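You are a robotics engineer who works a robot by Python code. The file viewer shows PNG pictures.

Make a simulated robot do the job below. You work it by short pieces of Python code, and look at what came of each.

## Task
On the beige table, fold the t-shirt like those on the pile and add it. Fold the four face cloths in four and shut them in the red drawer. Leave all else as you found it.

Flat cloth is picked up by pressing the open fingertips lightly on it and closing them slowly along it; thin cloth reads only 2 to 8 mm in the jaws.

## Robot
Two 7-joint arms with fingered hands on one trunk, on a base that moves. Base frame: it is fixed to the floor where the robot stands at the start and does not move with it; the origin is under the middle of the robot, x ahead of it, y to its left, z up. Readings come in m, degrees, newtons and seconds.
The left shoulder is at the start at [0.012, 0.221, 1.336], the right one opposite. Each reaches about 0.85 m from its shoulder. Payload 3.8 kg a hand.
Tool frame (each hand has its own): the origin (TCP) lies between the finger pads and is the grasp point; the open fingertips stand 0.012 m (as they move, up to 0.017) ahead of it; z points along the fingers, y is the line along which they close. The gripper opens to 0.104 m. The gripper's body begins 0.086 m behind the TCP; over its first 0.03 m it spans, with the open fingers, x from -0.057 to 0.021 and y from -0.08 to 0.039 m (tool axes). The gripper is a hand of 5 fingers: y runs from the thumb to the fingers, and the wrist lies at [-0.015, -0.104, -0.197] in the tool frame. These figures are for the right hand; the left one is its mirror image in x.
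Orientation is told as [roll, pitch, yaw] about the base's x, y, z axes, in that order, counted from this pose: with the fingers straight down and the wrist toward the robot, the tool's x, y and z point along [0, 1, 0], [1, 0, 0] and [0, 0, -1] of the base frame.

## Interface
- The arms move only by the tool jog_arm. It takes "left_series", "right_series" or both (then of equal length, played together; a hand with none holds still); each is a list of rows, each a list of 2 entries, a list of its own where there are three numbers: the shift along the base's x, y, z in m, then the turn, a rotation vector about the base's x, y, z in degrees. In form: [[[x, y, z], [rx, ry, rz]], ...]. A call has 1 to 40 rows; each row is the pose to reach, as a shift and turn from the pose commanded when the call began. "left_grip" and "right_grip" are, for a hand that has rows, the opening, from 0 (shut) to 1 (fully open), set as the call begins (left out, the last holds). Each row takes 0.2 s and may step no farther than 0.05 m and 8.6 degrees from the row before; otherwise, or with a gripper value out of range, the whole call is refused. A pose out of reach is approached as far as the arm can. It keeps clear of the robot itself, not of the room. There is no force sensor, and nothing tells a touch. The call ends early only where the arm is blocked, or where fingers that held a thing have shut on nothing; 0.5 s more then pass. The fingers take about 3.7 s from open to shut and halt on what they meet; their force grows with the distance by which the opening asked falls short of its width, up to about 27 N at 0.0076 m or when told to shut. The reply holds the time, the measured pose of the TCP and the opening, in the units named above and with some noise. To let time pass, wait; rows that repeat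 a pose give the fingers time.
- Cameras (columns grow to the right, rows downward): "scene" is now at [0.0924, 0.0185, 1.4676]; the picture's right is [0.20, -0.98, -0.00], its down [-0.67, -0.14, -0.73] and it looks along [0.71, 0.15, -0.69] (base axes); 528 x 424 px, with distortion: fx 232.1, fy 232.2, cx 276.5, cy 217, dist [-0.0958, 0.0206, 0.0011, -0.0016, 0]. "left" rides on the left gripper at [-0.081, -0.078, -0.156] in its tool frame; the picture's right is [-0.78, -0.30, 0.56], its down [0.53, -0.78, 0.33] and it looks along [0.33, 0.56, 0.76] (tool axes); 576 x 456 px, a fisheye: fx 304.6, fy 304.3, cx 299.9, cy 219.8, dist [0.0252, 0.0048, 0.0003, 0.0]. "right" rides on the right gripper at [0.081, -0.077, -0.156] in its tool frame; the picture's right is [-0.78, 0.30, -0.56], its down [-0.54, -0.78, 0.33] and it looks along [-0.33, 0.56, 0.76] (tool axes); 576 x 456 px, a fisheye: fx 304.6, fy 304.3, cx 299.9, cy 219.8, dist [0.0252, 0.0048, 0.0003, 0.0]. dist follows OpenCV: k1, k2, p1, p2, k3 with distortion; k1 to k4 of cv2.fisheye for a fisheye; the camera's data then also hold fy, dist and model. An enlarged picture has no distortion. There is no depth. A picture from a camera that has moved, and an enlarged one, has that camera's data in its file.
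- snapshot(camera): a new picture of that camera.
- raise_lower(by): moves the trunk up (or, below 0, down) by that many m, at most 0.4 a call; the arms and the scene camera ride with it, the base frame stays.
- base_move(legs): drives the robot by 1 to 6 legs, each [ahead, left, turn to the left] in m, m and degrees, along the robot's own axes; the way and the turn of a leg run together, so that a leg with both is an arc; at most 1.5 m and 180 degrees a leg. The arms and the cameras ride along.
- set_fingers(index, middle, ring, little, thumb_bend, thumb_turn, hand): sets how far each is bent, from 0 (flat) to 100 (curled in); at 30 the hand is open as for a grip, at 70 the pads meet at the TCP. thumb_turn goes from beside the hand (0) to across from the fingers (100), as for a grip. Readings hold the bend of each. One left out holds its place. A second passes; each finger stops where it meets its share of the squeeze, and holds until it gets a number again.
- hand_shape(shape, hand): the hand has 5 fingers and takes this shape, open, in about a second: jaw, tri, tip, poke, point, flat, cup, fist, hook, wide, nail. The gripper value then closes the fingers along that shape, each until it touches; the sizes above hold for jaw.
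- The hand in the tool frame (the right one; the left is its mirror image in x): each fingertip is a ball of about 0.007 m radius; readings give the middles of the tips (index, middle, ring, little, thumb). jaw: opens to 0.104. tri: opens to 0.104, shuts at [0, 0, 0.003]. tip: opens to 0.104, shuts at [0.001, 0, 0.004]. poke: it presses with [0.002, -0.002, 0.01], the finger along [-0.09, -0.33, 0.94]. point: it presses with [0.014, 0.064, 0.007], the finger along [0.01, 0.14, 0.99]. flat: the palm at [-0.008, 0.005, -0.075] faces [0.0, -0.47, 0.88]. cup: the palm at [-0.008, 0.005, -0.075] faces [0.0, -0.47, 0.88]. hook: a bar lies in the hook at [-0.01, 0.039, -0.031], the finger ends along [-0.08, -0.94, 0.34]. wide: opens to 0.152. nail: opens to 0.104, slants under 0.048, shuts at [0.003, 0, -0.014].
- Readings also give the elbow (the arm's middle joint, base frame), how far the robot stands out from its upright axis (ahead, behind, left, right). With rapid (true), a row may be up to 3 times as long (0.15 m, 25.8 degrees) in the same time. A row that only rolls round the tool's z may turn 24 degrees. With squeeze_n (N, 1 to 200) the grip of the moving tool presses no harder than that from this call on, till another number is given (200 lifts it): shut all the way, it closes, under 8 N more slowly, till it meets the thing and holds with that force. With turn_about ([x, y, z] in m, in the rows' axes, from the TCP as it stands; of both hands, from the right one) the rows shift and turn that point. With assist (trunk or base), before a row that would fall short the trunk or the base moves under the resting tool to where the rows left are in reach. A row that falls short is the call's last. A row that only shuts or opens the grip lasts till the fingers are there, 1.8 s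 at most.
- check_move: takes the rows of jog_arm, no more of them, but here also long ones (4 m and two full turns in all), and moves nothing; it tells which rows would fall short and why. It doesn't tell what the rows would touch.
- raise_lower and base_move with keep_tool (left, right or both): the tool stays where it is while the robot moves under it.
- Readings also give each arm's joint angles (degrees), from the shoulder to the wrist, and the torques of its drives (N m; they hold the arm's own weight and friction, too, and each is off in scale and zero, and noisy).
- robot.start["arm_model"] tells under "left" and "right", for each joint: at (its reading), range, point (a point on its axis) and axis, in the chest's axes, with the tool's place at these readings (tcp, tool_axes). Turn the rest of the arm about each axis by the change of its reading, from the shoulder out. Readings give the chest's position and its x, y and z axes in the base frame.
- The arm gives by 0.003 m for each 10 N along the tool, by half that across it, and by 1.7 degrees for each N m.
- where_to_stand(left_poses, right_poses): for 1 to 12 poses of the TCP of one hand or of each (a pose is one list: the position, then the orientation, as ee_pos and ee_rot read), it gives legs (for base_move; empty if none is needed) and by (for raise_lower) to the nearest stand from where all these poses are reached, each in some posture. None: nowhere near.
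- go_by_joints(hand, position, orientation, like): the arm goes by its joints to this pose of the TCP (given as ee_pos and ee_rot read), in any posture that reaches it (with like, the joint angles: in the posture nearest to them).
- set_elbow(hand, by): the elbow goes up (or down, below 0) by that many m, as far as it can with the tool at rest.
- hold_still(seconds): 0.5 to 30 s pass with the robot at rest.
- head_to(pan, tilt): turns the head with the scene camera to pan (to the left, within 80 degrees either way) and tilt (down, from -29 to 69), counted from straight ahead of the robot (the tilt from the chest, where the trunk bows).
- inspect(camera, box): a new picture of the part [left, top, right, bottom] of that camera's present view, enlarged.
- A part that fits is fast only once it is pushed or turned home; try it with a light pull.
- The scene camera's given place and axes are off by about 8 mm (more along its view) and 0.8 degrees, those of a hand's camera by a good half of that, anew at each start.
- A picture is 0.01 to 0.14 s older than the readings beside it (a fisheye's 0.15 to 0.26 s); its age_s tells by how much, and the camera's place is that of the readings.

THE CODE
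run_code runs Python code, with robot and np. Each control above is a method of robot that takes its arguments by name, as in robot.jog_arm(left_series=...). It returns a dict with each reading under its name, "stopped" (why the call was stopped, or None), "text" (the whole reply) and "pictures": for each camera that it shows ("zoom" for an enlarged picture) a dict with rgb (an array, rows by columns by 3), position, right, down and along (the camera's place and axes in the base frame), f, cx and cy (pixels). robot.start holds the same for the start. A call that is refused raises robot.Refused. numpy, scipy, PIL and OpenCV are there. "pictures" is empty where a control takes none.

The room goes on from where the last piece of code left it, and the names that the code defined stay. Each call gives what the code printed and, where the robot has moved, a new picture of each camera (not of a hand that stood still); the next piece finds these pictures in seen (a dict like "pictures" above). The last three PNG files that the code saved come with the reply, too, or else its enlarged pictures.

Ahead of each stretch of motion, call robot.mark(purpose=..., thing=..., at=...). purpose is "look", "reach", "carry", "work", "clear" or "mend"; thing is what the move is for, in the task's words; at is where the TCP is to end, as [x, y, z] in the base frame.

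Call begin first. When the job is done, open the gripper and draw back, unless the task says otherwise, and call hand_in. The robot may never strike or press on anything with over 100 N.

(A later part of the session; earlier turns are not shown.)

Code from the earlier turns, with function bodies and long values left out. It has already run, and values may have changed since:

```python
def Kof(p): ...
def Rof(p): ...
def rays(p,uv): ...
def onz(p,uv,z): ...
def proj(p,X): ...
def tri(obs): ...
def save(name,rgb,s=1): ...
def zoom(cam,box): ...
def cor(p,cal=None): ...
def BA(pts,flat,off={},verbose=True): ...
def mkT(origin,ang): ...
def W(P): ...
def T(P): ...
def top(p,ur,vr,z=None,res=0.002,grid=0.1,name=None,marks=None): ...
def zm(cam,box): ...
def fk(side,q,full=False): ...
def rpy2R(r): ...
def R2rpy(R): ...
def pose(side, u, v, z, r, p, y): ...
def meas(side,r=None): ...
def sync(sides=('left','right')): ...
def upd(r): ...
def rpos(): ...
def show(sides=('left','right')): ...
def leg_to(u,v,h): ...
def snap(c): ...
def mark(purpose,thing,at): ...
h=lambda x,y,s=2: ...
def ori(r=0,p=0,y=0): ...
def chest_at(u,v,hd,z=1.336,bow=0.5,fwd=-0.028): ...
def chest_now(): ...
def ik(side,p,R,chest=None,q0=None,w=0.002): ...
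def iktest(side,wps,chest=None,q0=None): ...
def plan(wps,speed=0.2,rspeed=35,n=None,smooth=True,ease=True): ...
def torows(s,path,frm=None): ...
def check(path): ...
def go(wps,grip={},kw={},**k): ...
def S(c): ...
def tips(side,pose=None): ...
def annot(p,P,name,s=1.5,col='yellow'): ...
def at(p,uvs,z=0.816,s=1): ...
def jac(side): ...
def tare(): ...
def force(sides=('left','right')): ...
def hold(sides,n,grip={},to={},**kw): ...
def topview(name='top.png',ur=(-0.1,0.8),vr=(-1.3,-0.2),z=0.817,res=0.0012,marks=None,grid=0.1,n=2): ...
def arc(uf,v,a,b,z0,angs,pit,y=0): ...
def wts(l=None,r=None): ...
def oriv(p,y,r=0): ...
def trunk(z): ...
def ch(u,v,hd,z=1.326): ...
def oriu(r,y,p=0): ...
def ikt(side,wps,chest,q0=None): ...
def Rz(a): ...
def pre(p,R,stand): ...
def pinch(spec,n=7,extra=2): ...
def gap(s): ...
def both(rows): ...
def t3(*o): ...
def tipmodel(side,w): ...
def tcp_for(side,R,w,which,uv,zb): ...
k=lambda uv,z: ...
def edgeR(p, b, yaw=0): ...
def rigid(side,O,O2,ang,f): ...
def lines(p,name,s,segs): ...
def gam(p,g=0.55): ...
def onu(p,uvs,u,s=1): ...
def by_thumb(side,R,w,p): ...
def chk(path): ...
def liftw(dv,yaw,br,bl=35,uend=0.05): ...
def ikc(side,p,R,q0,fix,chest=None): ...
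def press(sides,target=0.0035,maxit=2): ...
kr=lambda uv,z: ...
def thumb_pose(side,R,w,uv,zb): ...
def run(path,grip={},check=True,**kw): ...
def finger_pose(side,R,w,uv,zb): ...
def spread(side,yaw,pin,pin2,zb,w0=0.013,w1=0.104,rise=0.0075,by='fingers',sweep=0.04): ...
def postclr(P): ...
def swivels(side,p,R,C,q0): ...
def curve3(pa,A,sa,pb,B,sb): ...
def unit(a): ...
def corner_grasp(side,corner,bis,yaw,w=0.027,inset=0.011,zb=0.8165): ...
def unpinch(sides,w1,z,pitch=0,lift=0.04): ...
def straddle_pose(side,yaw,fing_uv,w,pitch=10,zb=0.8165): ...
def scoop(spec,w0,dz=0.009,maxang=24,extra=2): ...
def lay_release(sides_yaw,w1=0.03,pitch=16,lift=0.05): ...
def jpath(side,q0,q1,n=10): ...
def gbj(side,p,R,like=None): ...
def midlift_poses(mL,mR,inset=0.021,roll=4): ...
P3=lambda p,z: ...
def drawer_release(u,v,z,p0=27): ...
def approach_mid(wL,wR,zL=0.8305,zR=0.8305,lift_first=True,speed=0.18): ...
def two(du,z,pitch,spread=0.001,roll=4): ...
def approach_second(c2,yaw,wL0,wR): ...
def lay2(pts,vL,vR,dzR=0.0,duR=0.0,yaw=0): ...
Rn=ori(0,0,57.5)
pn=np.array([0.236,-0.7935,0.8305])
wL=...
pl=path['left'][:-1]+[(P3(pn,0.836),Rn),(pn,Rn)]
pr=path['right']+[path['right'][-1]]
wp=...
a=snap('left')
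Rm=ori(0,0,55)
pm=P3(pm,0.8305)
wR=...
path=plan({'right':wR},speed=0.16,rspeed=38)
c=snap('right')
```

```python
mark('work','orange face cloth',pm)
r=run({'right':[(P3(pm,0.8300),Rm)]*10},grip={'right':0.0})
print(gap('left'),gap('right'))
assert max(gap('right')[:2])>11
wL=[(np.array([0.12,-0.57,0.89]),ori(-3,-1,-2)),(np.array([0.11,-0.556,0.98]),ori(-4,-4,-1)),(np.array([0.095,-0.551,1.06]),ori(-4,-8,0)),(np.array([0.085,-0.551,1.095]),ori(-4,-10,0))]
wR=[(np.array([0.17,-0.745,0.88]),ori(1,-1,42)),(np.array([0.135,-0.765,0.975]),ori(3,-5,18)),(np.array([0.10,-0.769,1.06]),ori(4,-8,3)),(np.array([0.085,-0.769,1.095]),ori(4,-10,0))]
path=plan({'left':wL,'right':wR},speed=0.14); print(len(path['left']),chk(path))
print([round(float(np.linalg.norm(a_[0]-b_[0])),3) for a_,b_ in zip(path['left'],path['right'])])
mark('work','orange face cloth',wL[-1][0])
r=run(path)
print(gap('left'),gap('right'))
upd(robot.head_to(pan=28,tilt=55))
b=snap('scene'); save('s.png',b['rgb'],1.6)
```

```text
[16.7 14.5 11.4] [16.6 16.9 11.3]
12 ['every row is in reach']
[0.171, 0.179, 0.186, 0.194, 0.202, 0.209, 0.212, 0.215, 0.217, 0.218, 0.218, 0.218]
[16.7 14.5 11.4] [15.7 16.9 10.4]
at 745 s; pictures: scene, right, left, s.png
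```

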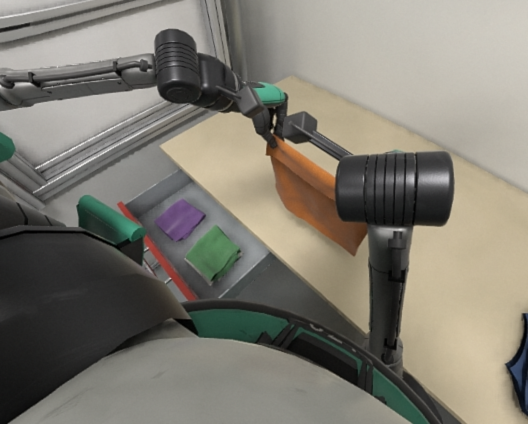

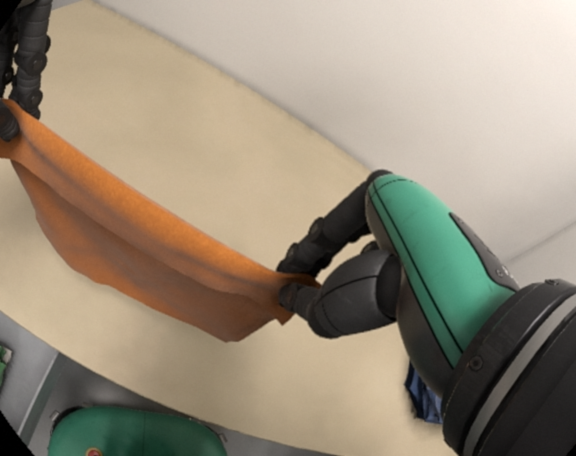

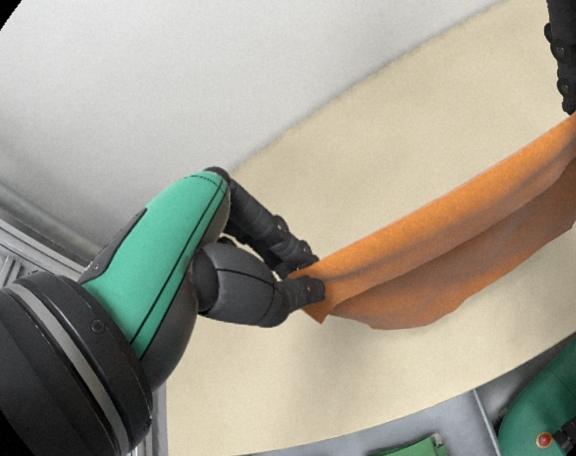

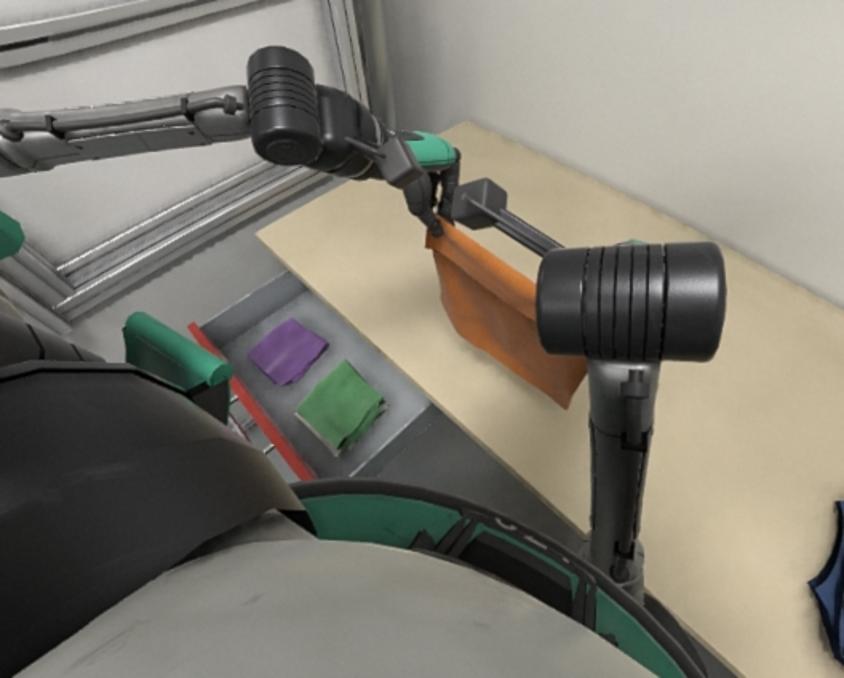

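```python
z=zm('scene',[255,125,375,265]); save('z.png',z['rgb'],1.7)
zl=zm('left',[290,200,560,370]); save('zl.png',zl['rgb'],1.5)
zr=zm('right',[0,100,300,360]); save('zr.png',zr['rgb'],1.5)
```

```text
at 746 s; pictures: z.png, zl.png, zr.png
```

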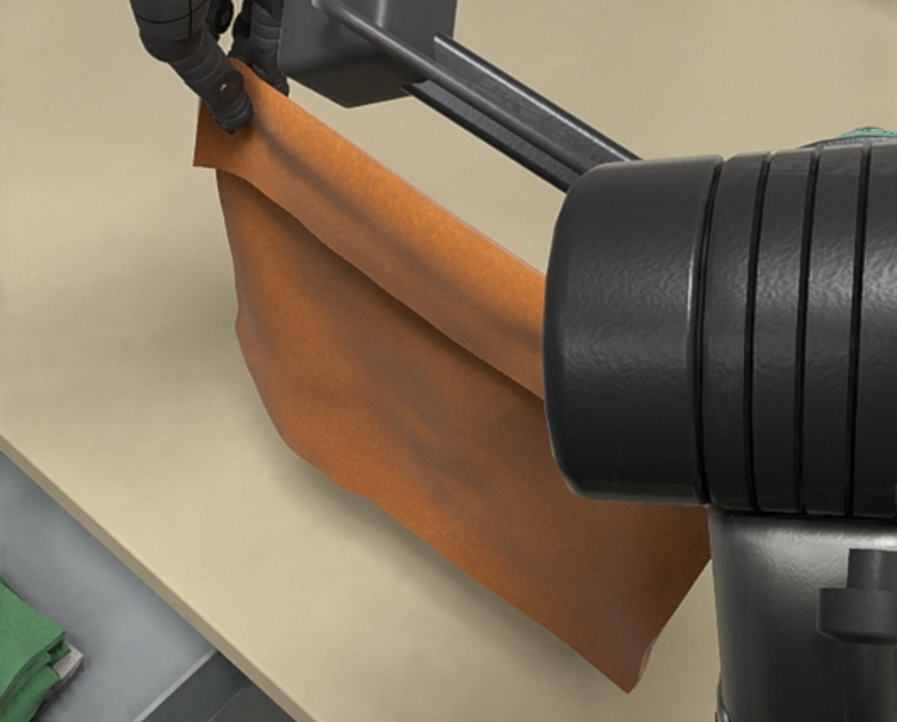

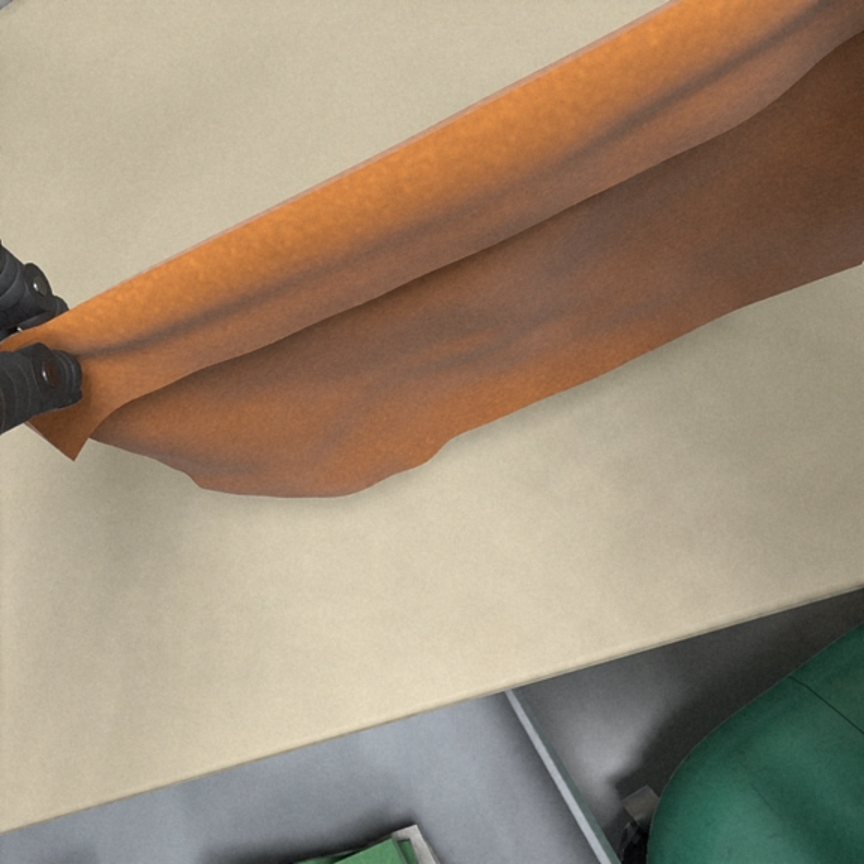

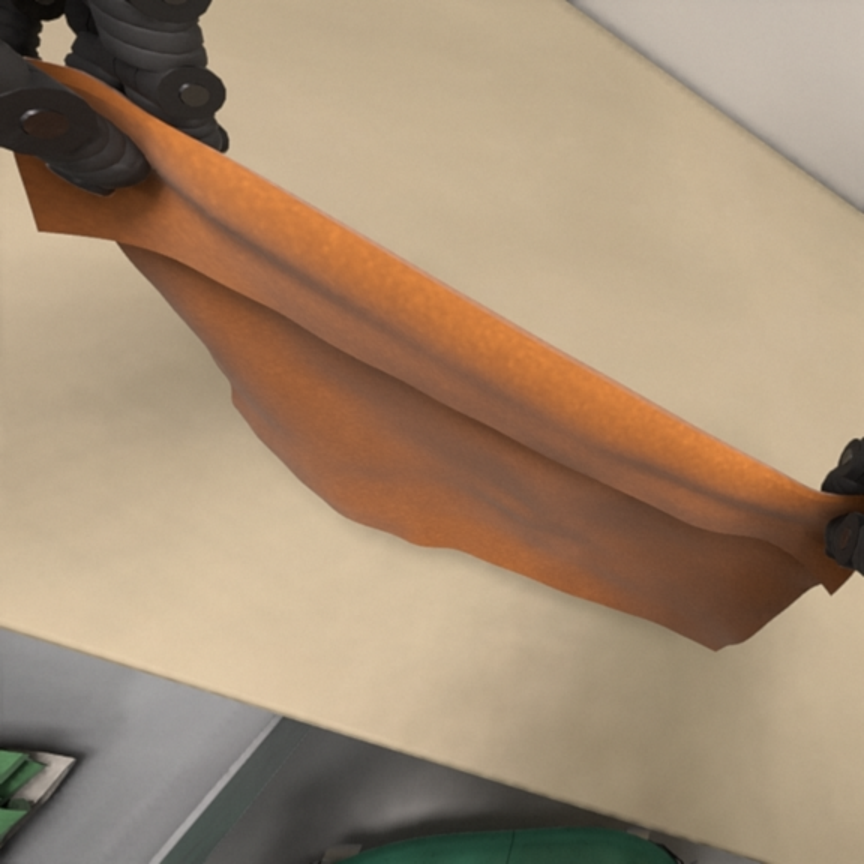

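```python
wL,wR=lay2([(0.05,1.045,-9),(0.055,1.012,-7),(0.10,0.982,-3),(0.17,0.925,3),(0.235,0.866,9),(0.27,0.839,14)],-0.551,-0.769)
path=plan({'left':wL,'right':wR},speed=0.13); print(len(path['left']),chk(path))
mark('work','orange face cloth',wL[-1][0])
r=run(path)
print(gap('left'),gap('right'))
topview(ur=(-0.05,0.4),vr=(-0.95,-0.4),res=0.0007,grid=0.05)
```

```text
16 ['left hand would fall short: row 2, 3 (row 2: joint 4 at its end (1 is at the shoulder); short by 0.017 m and 0.0 degrees; another posture of the arm r']
['left hand would fall short: row 2, 3 (row 2: joint 4 at its end (1 is at the shoulder); short by 0.017 m and 0.0 degrees; another posture of the arm r']
Traceback (most recent call last):
  File "code299", line 5, in <module>
    r=run(path)
  File "code115", line 5, in run
    if not any('every row' in l for l in c): print(c); raise RuntimeError('not in reach, nothing moved')
                                                       ^^^^^^^^^^^^^^^^^^^^^^^^^^^^^^^^^^^^^^^^^^^^^^^^^
RuntimeError: not in reach, nothing moved
at 746 s; pictures: scene
```

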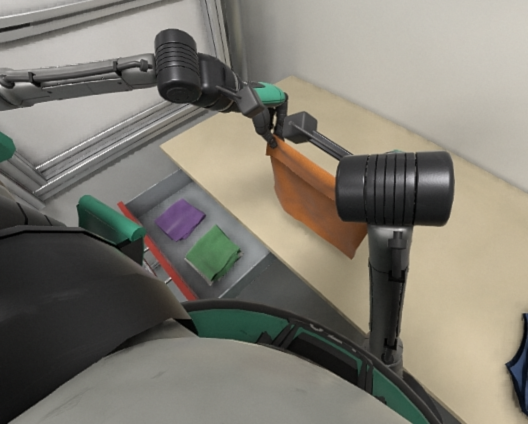

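```python
wL,wR=lay2([(0.072,1.045,-7),(0.07,1.014,-5),(0.112,0.983,-1),(0.18,0.927,4),(0.245,0.867,9),(0.282,0.839,14)],-0.551,-0.769)
path=plan({'left':wL,'right':wR},speed=0.13); print(len(path['left']),chk(path))
mark('work','orange face cloth',wL[-1][0])
r=run(path)
print(gap('left'),gap('right'))
topview(ur=(-0.05,0.4),vr=(-0.95,-0.4),res=0.0007,grid=0.05)
```

```text
15 ['every row is in reach']
[16.7 14.5 11.4] [14.7 17.1 10.4]
at 750 s; pictures: scene, right, left, top.png
```

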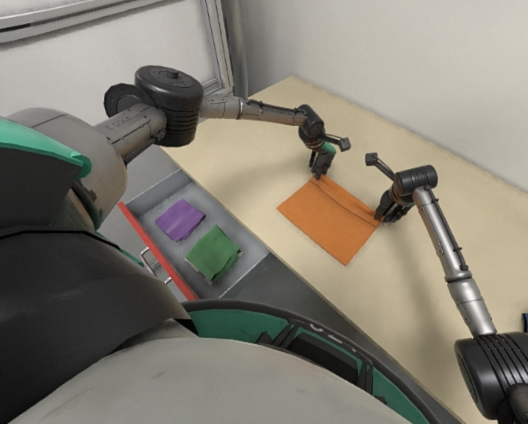

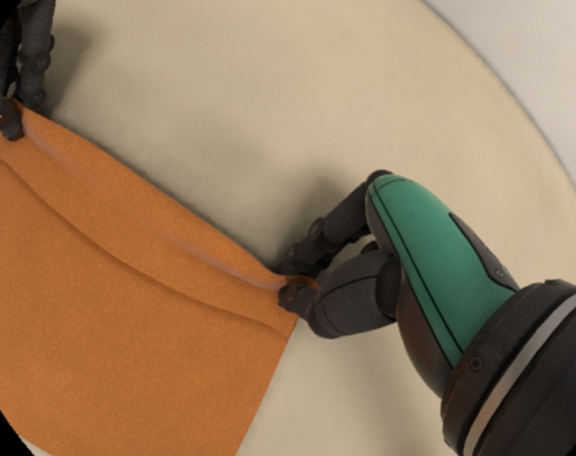

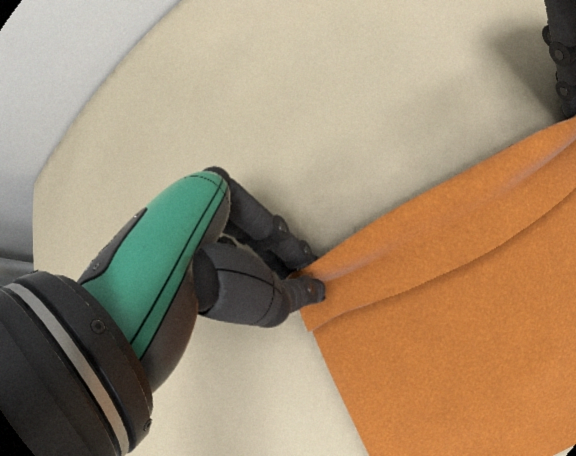

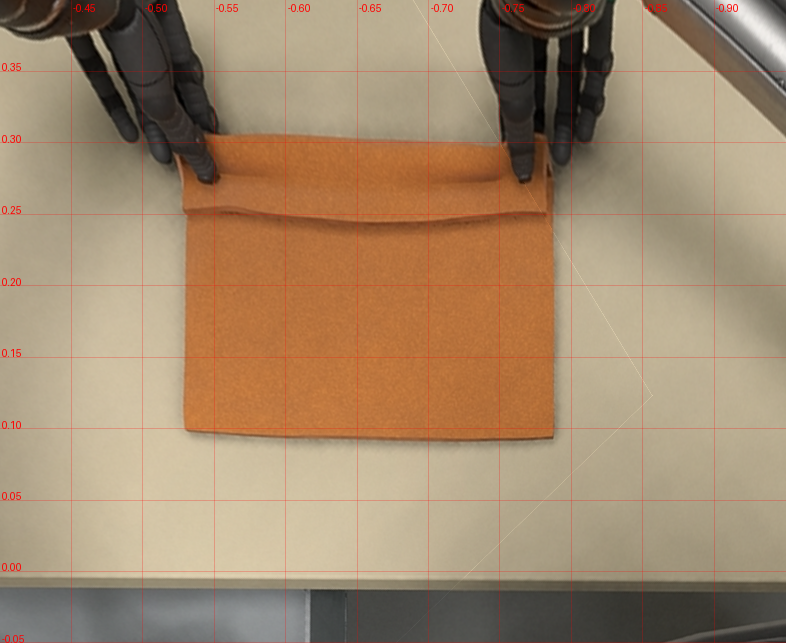

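```python
pts=[(0.284,0.840,13),(0.287,0.843,11),(0.291,0.848,9),(0.296,0.856,7),(0.302,0.866,5),(0.308,0.878,3),(0.31,0.892,1),(0.305,0.902,0)]
wL=[(np.array([u,-0.551,z_]),ori(-4,p,0)) for u,z_,p in pts]
wR=[(np.array([u,-0.769,z_]),ori(4,p,0)) for u,z_,p in pts]
mark('clear','orange face cloth',wL[-1][0])
r=run({'left':wL,'right':wR},grip={'left':0.5,'right':0.5})
topview(ur=(-0.05,0.45),vr=(-0.95,-0.4),res=0.0007,grid=0.05)
```

```text
at 752 s; pictures: scene, right, left, top.png
```

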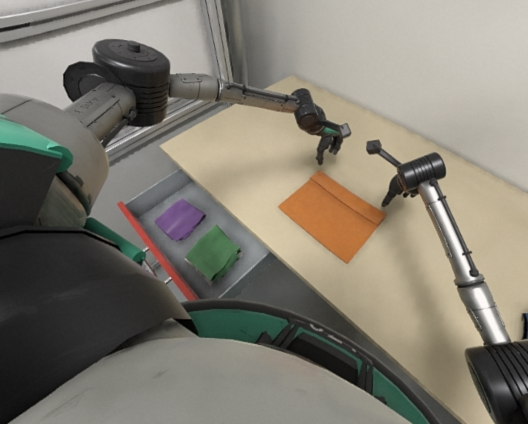

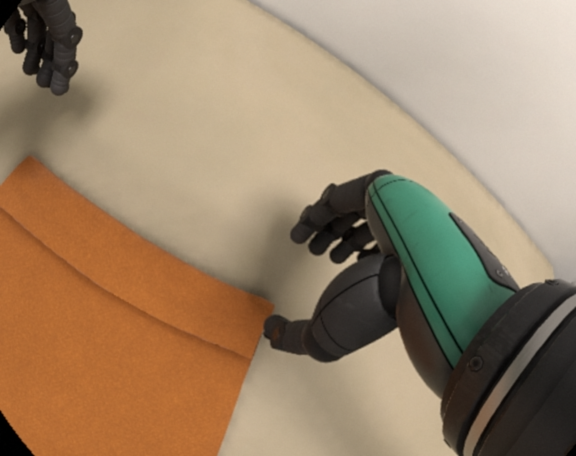

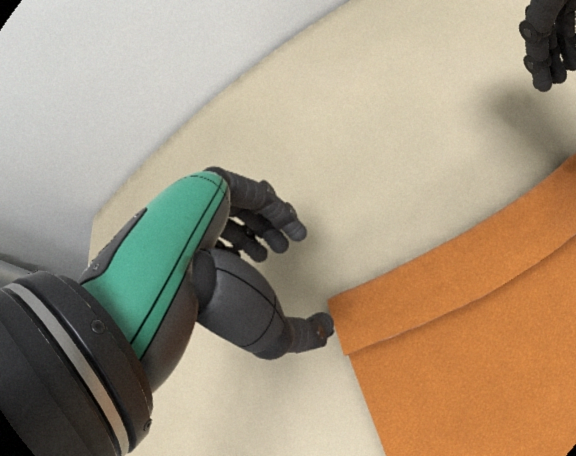

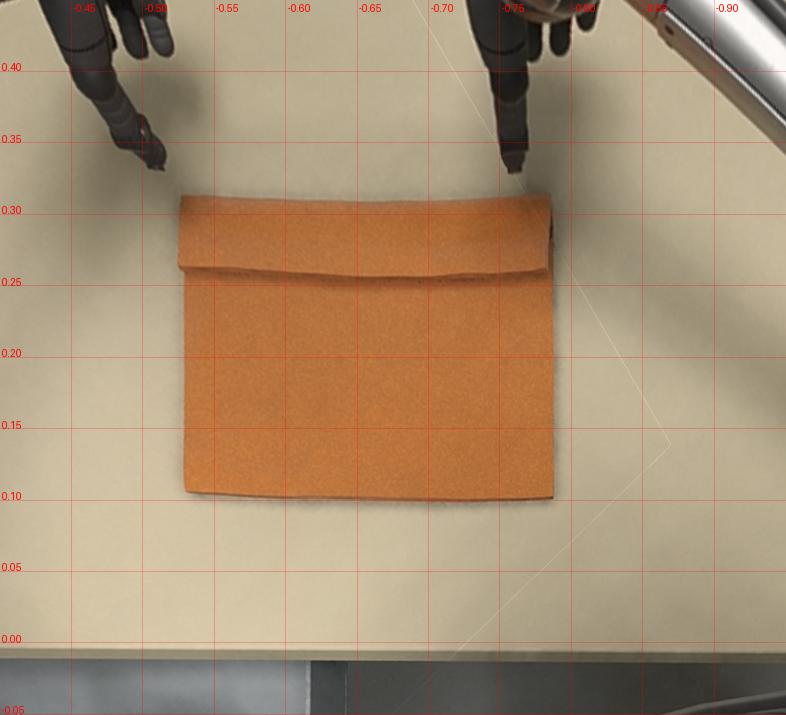

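```python
zs=zm('scene',[270,160,400,270]); save('zs.png',zs['rgb'],1.8)
a=snap('left'); c=snap('right')
zl=zm('left',[300,260,420,400]); save('zl.png',zl['rgb'],1.2)
zr=zm('right',[190,270,310,400]); save('zr.png',zr['rgb'],1.2)
```

```text
at 752 s; pictures: zs.png, zl.png, zr.png
```

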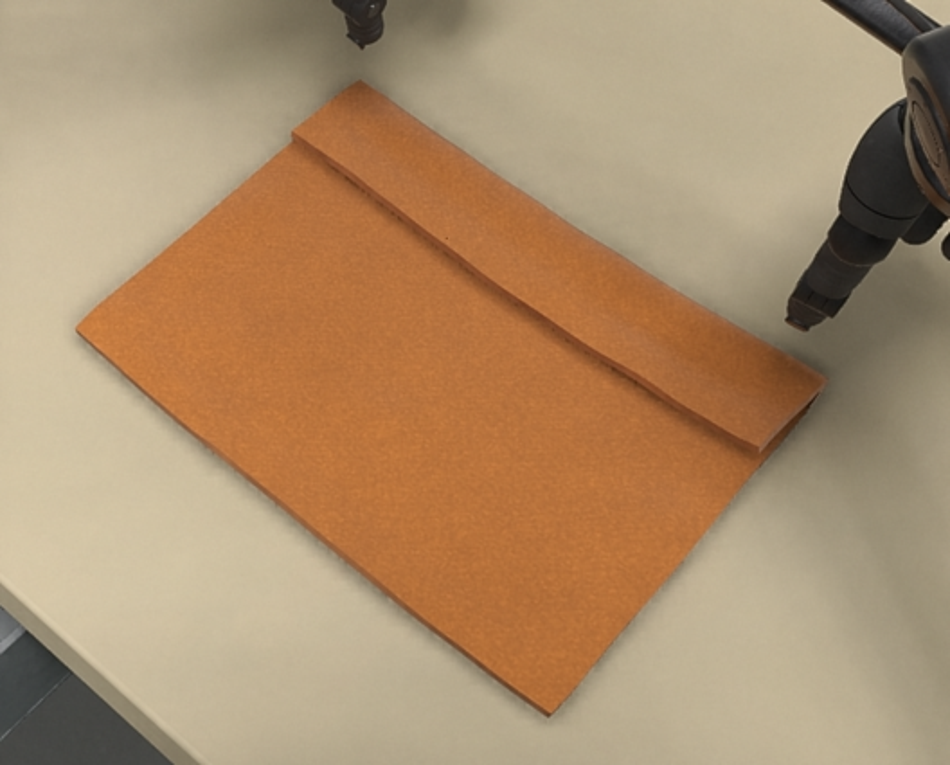

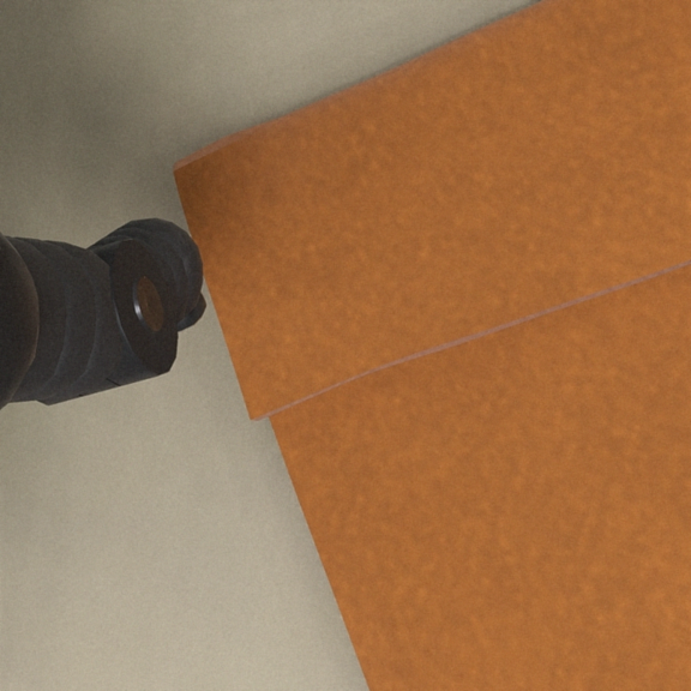

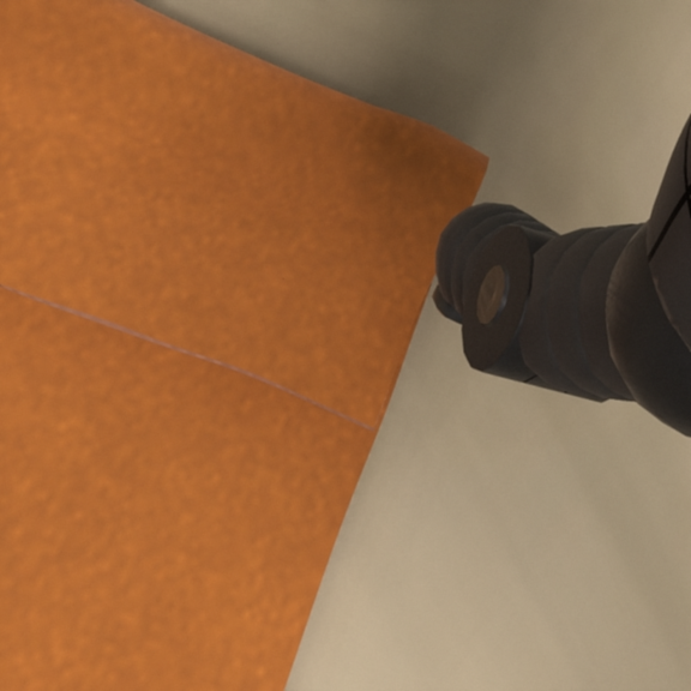

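```python
thL=np.array([0.2005,-0.5525]); thR=np.array([0.198,-0.7655])
def thumbposes(w_,pitch,zc):
    RLx=ori(-3,pitch,0); RRx=ori(3,pitch,0)
    return (np.array(by_thumb('left',RLx,w_,P3(thL,zc))),RLx),(np.array(by_thumb('right',RRx,w_,P3(thR,zc+0.0005))),RRx)
l0,r0=thumbposes(0.03,-3.6,0.8268)
print(l0[0],r0[0])
wL=[(np.array([0.26,-0.552,0.885]),ori(-3,-2,0)),(l0[0]+[0.002,0,0.025],l0[1]),(l0[0]+[0,0,0.006],l0[1])]
wR=[(np.array([0.26,-0.767,0.885]),ori(3,-2,0)),(r0[0]+[0.002,0,0.025],r0[1]),(r0[0]+[0,0,0.006],r0[1])]
path=plan({'left':wL,'right':wR},speed=0.1); path['left'].append(l0); path['right'].append(r0)
mark('work','orange face cloth',l0[0])
r=run(path,grip={'left':0.03/0.104,'right':0.03/0.104})
show(); print(tips('left'),tips('right'))
```

```text
[ 0.2233 -0.5523  0.8312] [ 0.2208 -0.7657  0.8317]
t 754.4 robot [-0.249  -0.8604 15.1839] chest [-0.2689 -0.8648  1.2769] bow 1.8 out [0.6, 0.37, 0.49, 0.35]
left [ 0.2238 -0.5529  0.8333] [-2.6 -3.6  0.1] w 0.0292 err [ 0.6 -0.6  2.1] q [73.7, 46.4, -108.4, 89.3, 33.4, -29.1, 66.7] elbow [-0.1388 -0.4006  1.1981]
right [ 0.2205 -0.7665  0.8332] [ 3.1 -3.3 -0. ] w 0.0285 err [-0.2 -0.8  1.5] q [22.7, 15.1, -50.8, 94.6, -10.3, -77.4, 68.9] elbow [-0.0399 -1.0869  1.0129]
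[[ 0.2467 -0.5587  0.8315]
 [ 0.2458 -0.5425  0.8309]
 [ 0.2453 -0.5252  0.8335]
 [ 0.2481 -0.5097  0.8451]
 [ 0.2011 -0.5523  0.8292]] [[ 0.2431 -0.7604  0.8308]
 [ 0.2423 -0.7772  0.83  ]
 [ 0.2422 -0.7943  0.8333]
 [ 0.2447 -0.8101  0.8445]
 [ 0.1988 -0.7663  0.8292]]
at 754 s; pictures: scene, right, left
```

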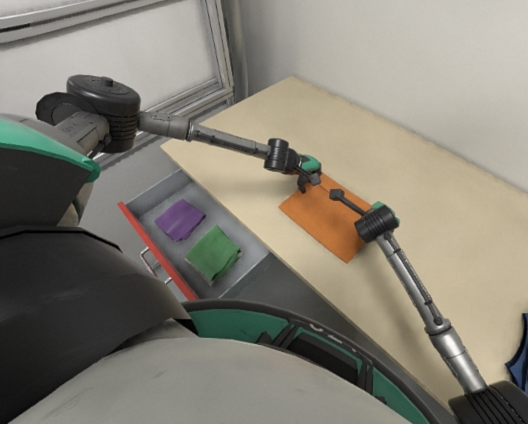

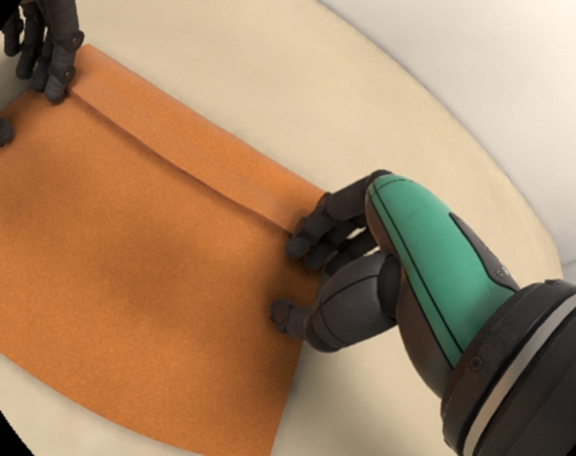

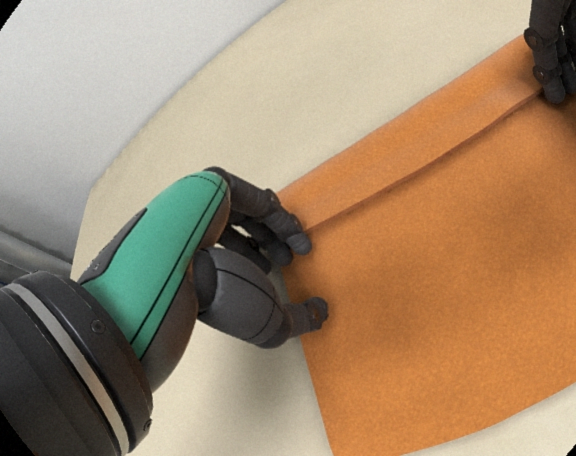

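```python
pl=[];pr=[]
for i in range(1,14):
    w_=min(0.03+0.0056*(i-0.3),0.1); pit=-np.degrees(np.arcsin(0.0021/(w_+0.015)))-0.2
    l_,r_=thumbposes(w_,pit,0.8268); pl.append(l_); pr.append(r_)
mark('work','orange face cloth',pl[-1][0])
r=run({'left':pl,'right':pr},grip={'left':0.1/0.104,'right':0.1/0.104})
show(); print(tips('left'),tips('right'))
topview(ur=(0.05,0.45),vr=(-0.95,-0.4),res=0.0007,grid=0.05)
```

```text
t 758.1 robot [-0.2489 -0.8604 15.1839] chest [-0.268  -0.8646  1.2766] bow 1.9 out [0.65, 0.37, 0.46, 0.34]
left [ 0.2586 -0.553   0.8312] [-2.8 -1.2  0.2] w 0.0936 err [ 0.2 -0.7  0.1] q [78.1, 38.7, -113.0, 78.9, 47.5, -26.3, 58.7] elbow [-0.1047 -0.4228  1.206 ]
right [ 0.256  -0.7664  0.8319] [ 3.1 -1.3 -0. ] w 0.0959 err [ 0.1 -0.8  0.3] q [26.9, 13.3, -48.0, 87.7, -5.6, -74.7, 65.1] elbow [-0.0235 -1.0738  1.022 ]
[[ 0.3155 -0.5589  0.8304]
 [ 0.3157 -0.5421  0.8284]
 [ 0.3159 -0.5257  0.8305]
 [ 0.3139 -0.509   0.8491]
 [ 0.201  -0.5536  0.8285]] [[ 0.3131 -0.761   0.8302]
 [ 0.3136 -0.7778  0.828 ]
 [ 0.314  -0.7935  0.8305]
 [ 0.312  -0.8102  0.8494]
 [ 0.1975 -0.7662  0.8287]]
at 758 s; pictures: scene, right, left, top.png
```

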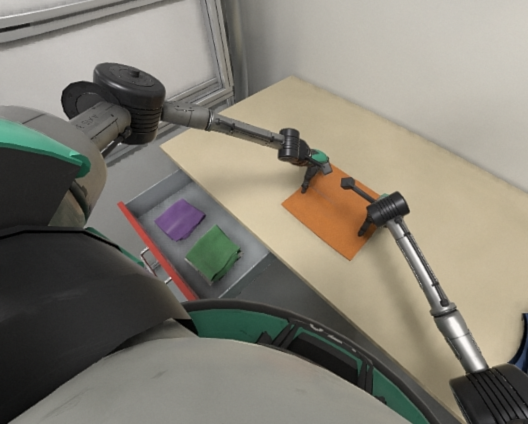

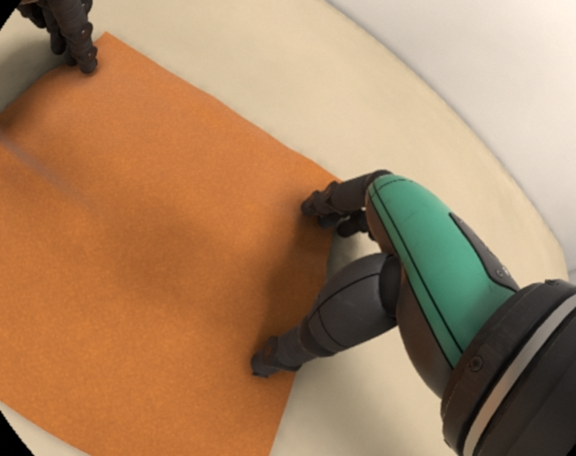

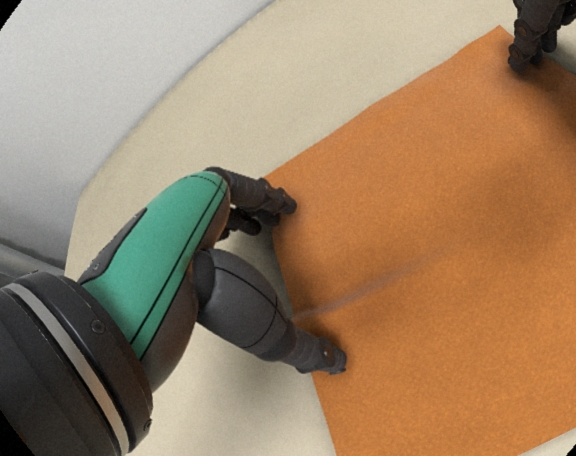

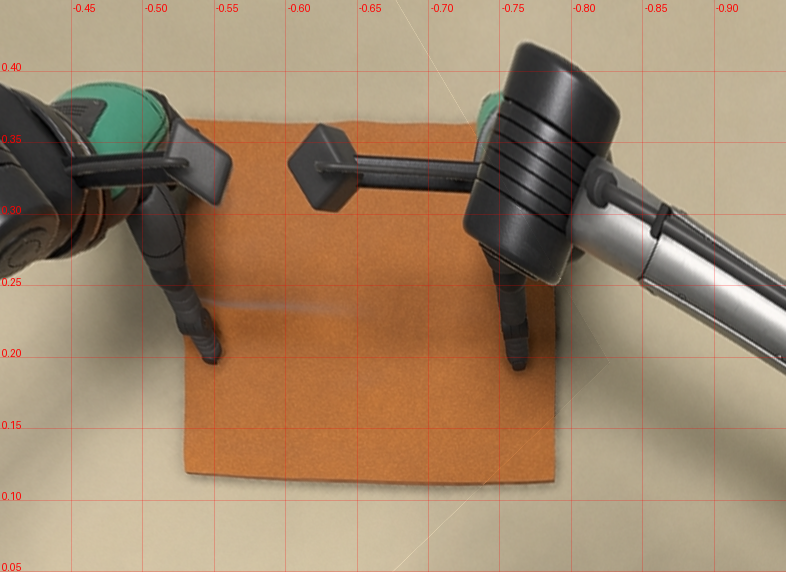

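```python
RLl=ori(-4,0,0); RRr=ori(4,0,0)
pl=[(np.array([0.2586,-0.553,0.842]),ori(-3,-1,0)),(np.array([0.258,-0.553,0.852]),ori(-3.5,0,0))]; pr=[(np.array([0.256,-0.766,0.842]),ori(3,-1,0)),(np.array([0.255,-0.766,0.852]),ori(3.5,0,0))]
mark('reach','orange face cloth',(0.245,-0.553,0.83))
r=run({'left':pl,'right':pr})
pl=[(np.array([0.258-0.012*f,-0.553,0.853]),RLl) for f in np.linspace(0.1,1,8)]; pr=[(np.array([0.255-0.014*f,-0.766,0.853]),RRr) for f in np.linspace(0.1,1,8)]
r=run({'left':pl,'right':pr},grip={'left':0.5,'right':0.5})
topview(ur=(0.05,0.45),vr=(-0.95,-0.4),res=0.0006,grid=0.05)
```

```text
at 762 s; pictures: scene, right, left, top.png
```

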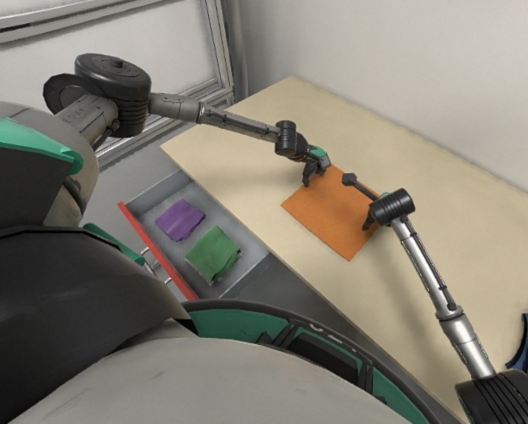

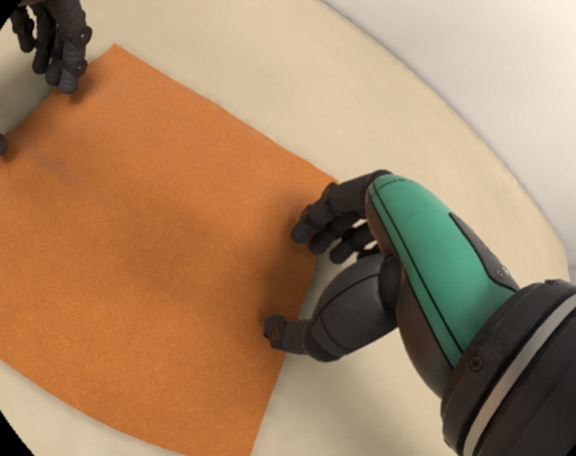

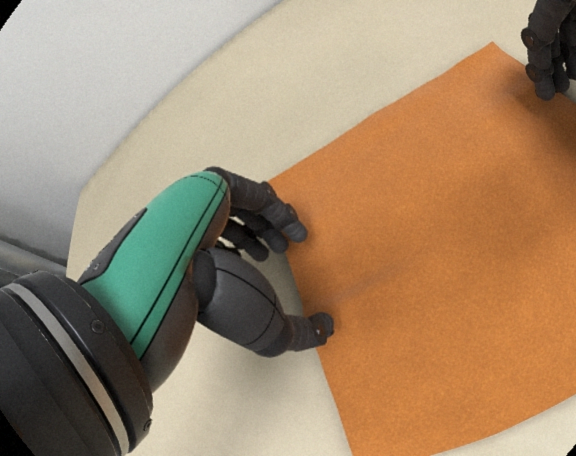

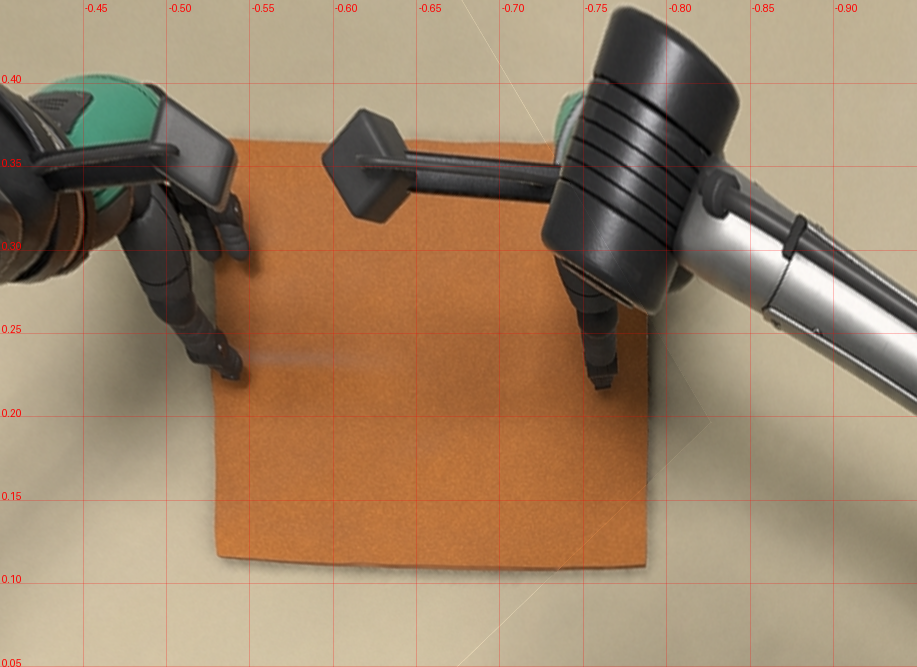

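```python
pL,pR,yw,RLl,RRr=midlift_poses((0.238,-0.531),(0.235,-0.789),inset=0.0235)
print(pL,pR,yw)
mark('reach','orange face cloth',P3(pL,0.8305))
r=run({'left':[(P3(pL,0.845),RLl),(P3(pL,0.836),RLl),(P3(pL,0.8303),RLl)],'right':[(P3(pR,0.845),RRr),(P3(pR,0.836),RRr),(P3(pR,0.8305),RRr)]})
show()
mark('work','orange face cloth',P3(pL,0.83))
r=run({'left':[(P3(pL,0.8297),RLl)]*10,'right':[(P3(pR,0.8300),RRr)]*10},grip={'left':0.0,'right':0.0})
print(gap('left'),gap('right'))
tl=tips('left'); tr=tips('right'); cl=(tl[0]+tl[1])/4+tl[4]/2; cr=(tr[0]+tr[1])/4+tr[4]/2; print(cl,cr)
topview(ur=(0.05,0.4),vr=(-0.9,-0.45),res=0.0005,grid=0.05)
```

```text
[ 0.2377 -0.5545] [ 0.2353 -0.7655] -0.6661999701831421
t 762.8 robot [-0.2489 -0.8604 15.1839] chest [-0.2686 -0.8649  1.277 ] bow 1.8 out [0.62, 0.37, 0.47, 0.34]
left [ 0.2384 -0.5554  0.8319] [-4.  -0.1 -0.5] w 0.0522 err [ 0.6 -0.9  1.6] q [77.8, 41.9, -112.5, 83.2, 47.9, -26.8, 57.8] elbow [-0.1165 -0.412   1.208 ]
right [ 0.2351 -0.7661  0.8327] [ 4.3 -0.1 -0.5] w 0.0515 err [-0.1 -0.6  2.2] q [24.9, 14.4, -48.6, 91.5, -5.3, -76.6, 66.9] elbow [-0.0305 -1.0818  1.018 ]
[14.5 13.3 12.5] [17.1 14.6 12.6]
[ 0.2327 -0.5545  0.8287] [ 0.2308 -0.7653  0.8296]
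at 767 s; pictures: scene, right, left, top.png
```

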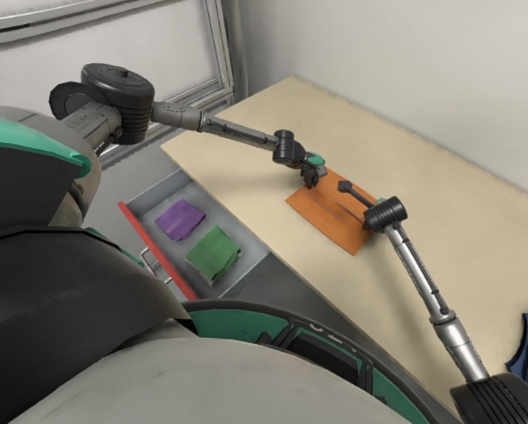

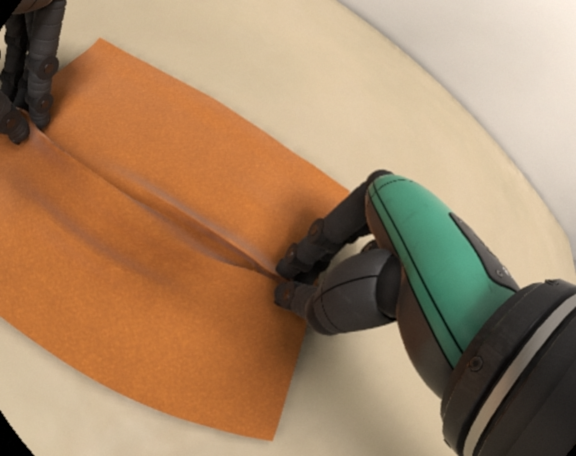

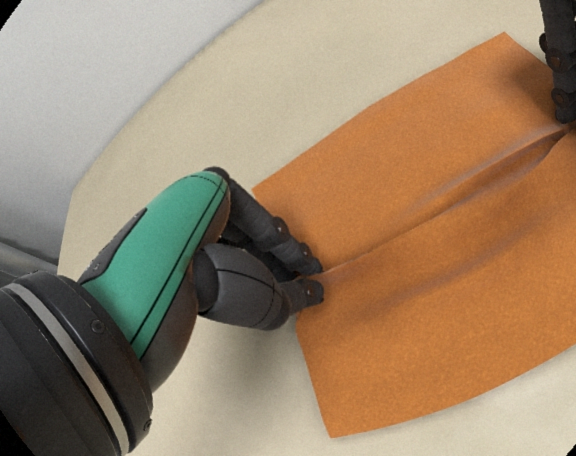

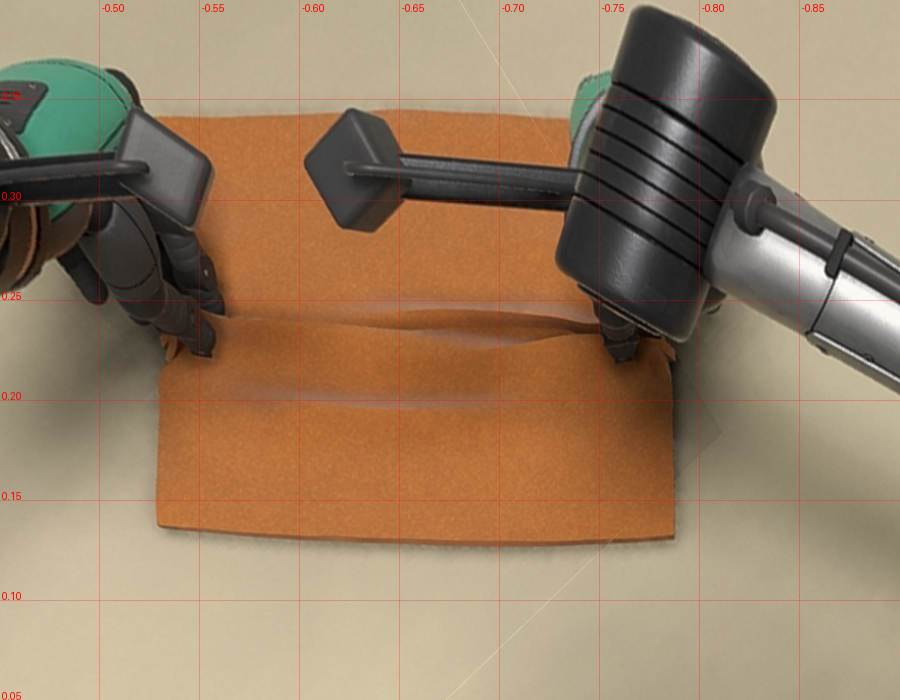

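```python
ws=[two(0,0.86,0),two(-0.025,0.92,2),two(-0.07,0.953,5),two(-0.12,0.95,8)]
path=plan({'left':[a for a,b in ws],'right':[b for a,b in ws]},speed=0.11)
mark('work','orange face cloth',ws[-1][0][0])
r=run(path)
print(gap('left'),gap('right'))
z=zm('scene',[240,140,400,280]); save('z.png',z['rgb'],1.5)
```

```text
[12.9 11.7 10.9] [15.8 14.6 12.6]
at 770 s; pictures: scene, right, left, z.png
```

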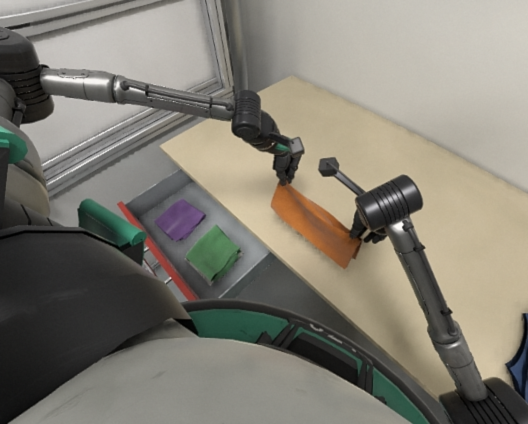

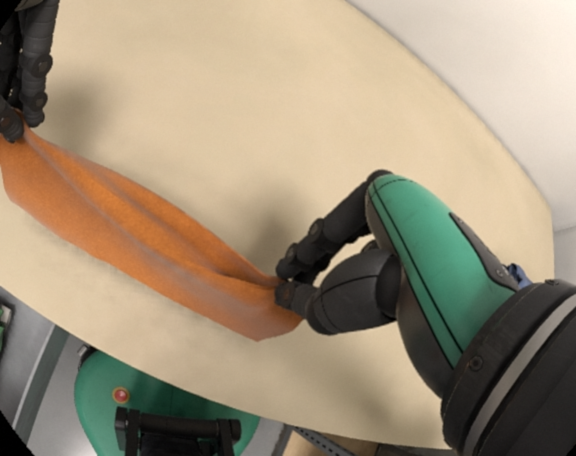

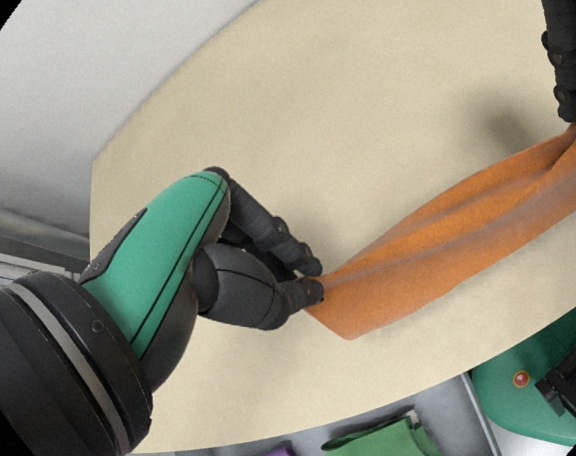

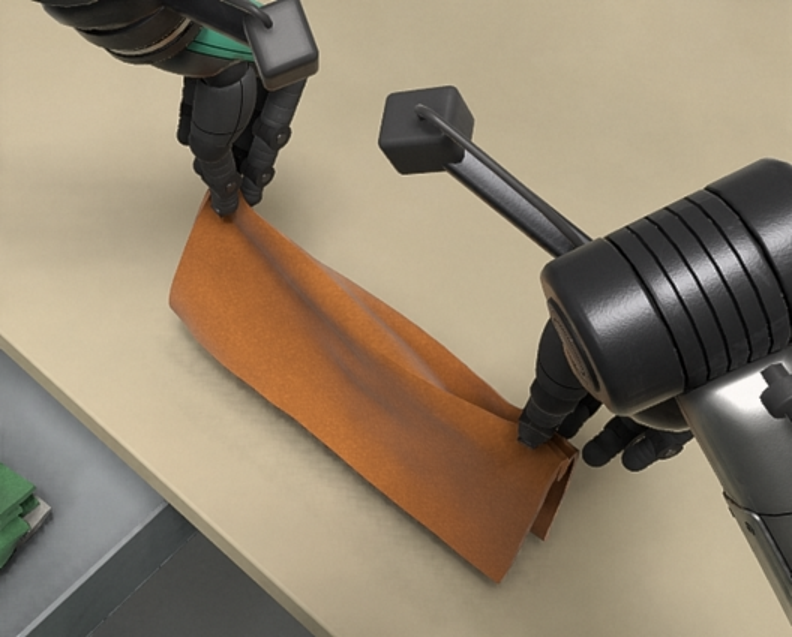

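```python
sp=0.002
ws=[two(-0.115,0.934,11,sp),two(-0.075,0.92,14,sp),two(-0.03,0.892,17,sp),two(0.015,0.856,19,sp),two(0.045,0.838,20,sp)]
path=plan({'left':[a for a,b in ws],'right':[b for a,b in ws]},speed=0.1)
mark('work','orange face cloth',ws[-1][0][0])
r=run(path)
topview(ur=(0.05,0.4),vr=(-0.9,-0.45),res=0.0006,grid=0.05)
z=zm('scene',[280,160,400,260]); save('z.png',z['rgb'],1.6)
```

```text
at 773 s; pictures: scene, right, left, top.png, z.png
```

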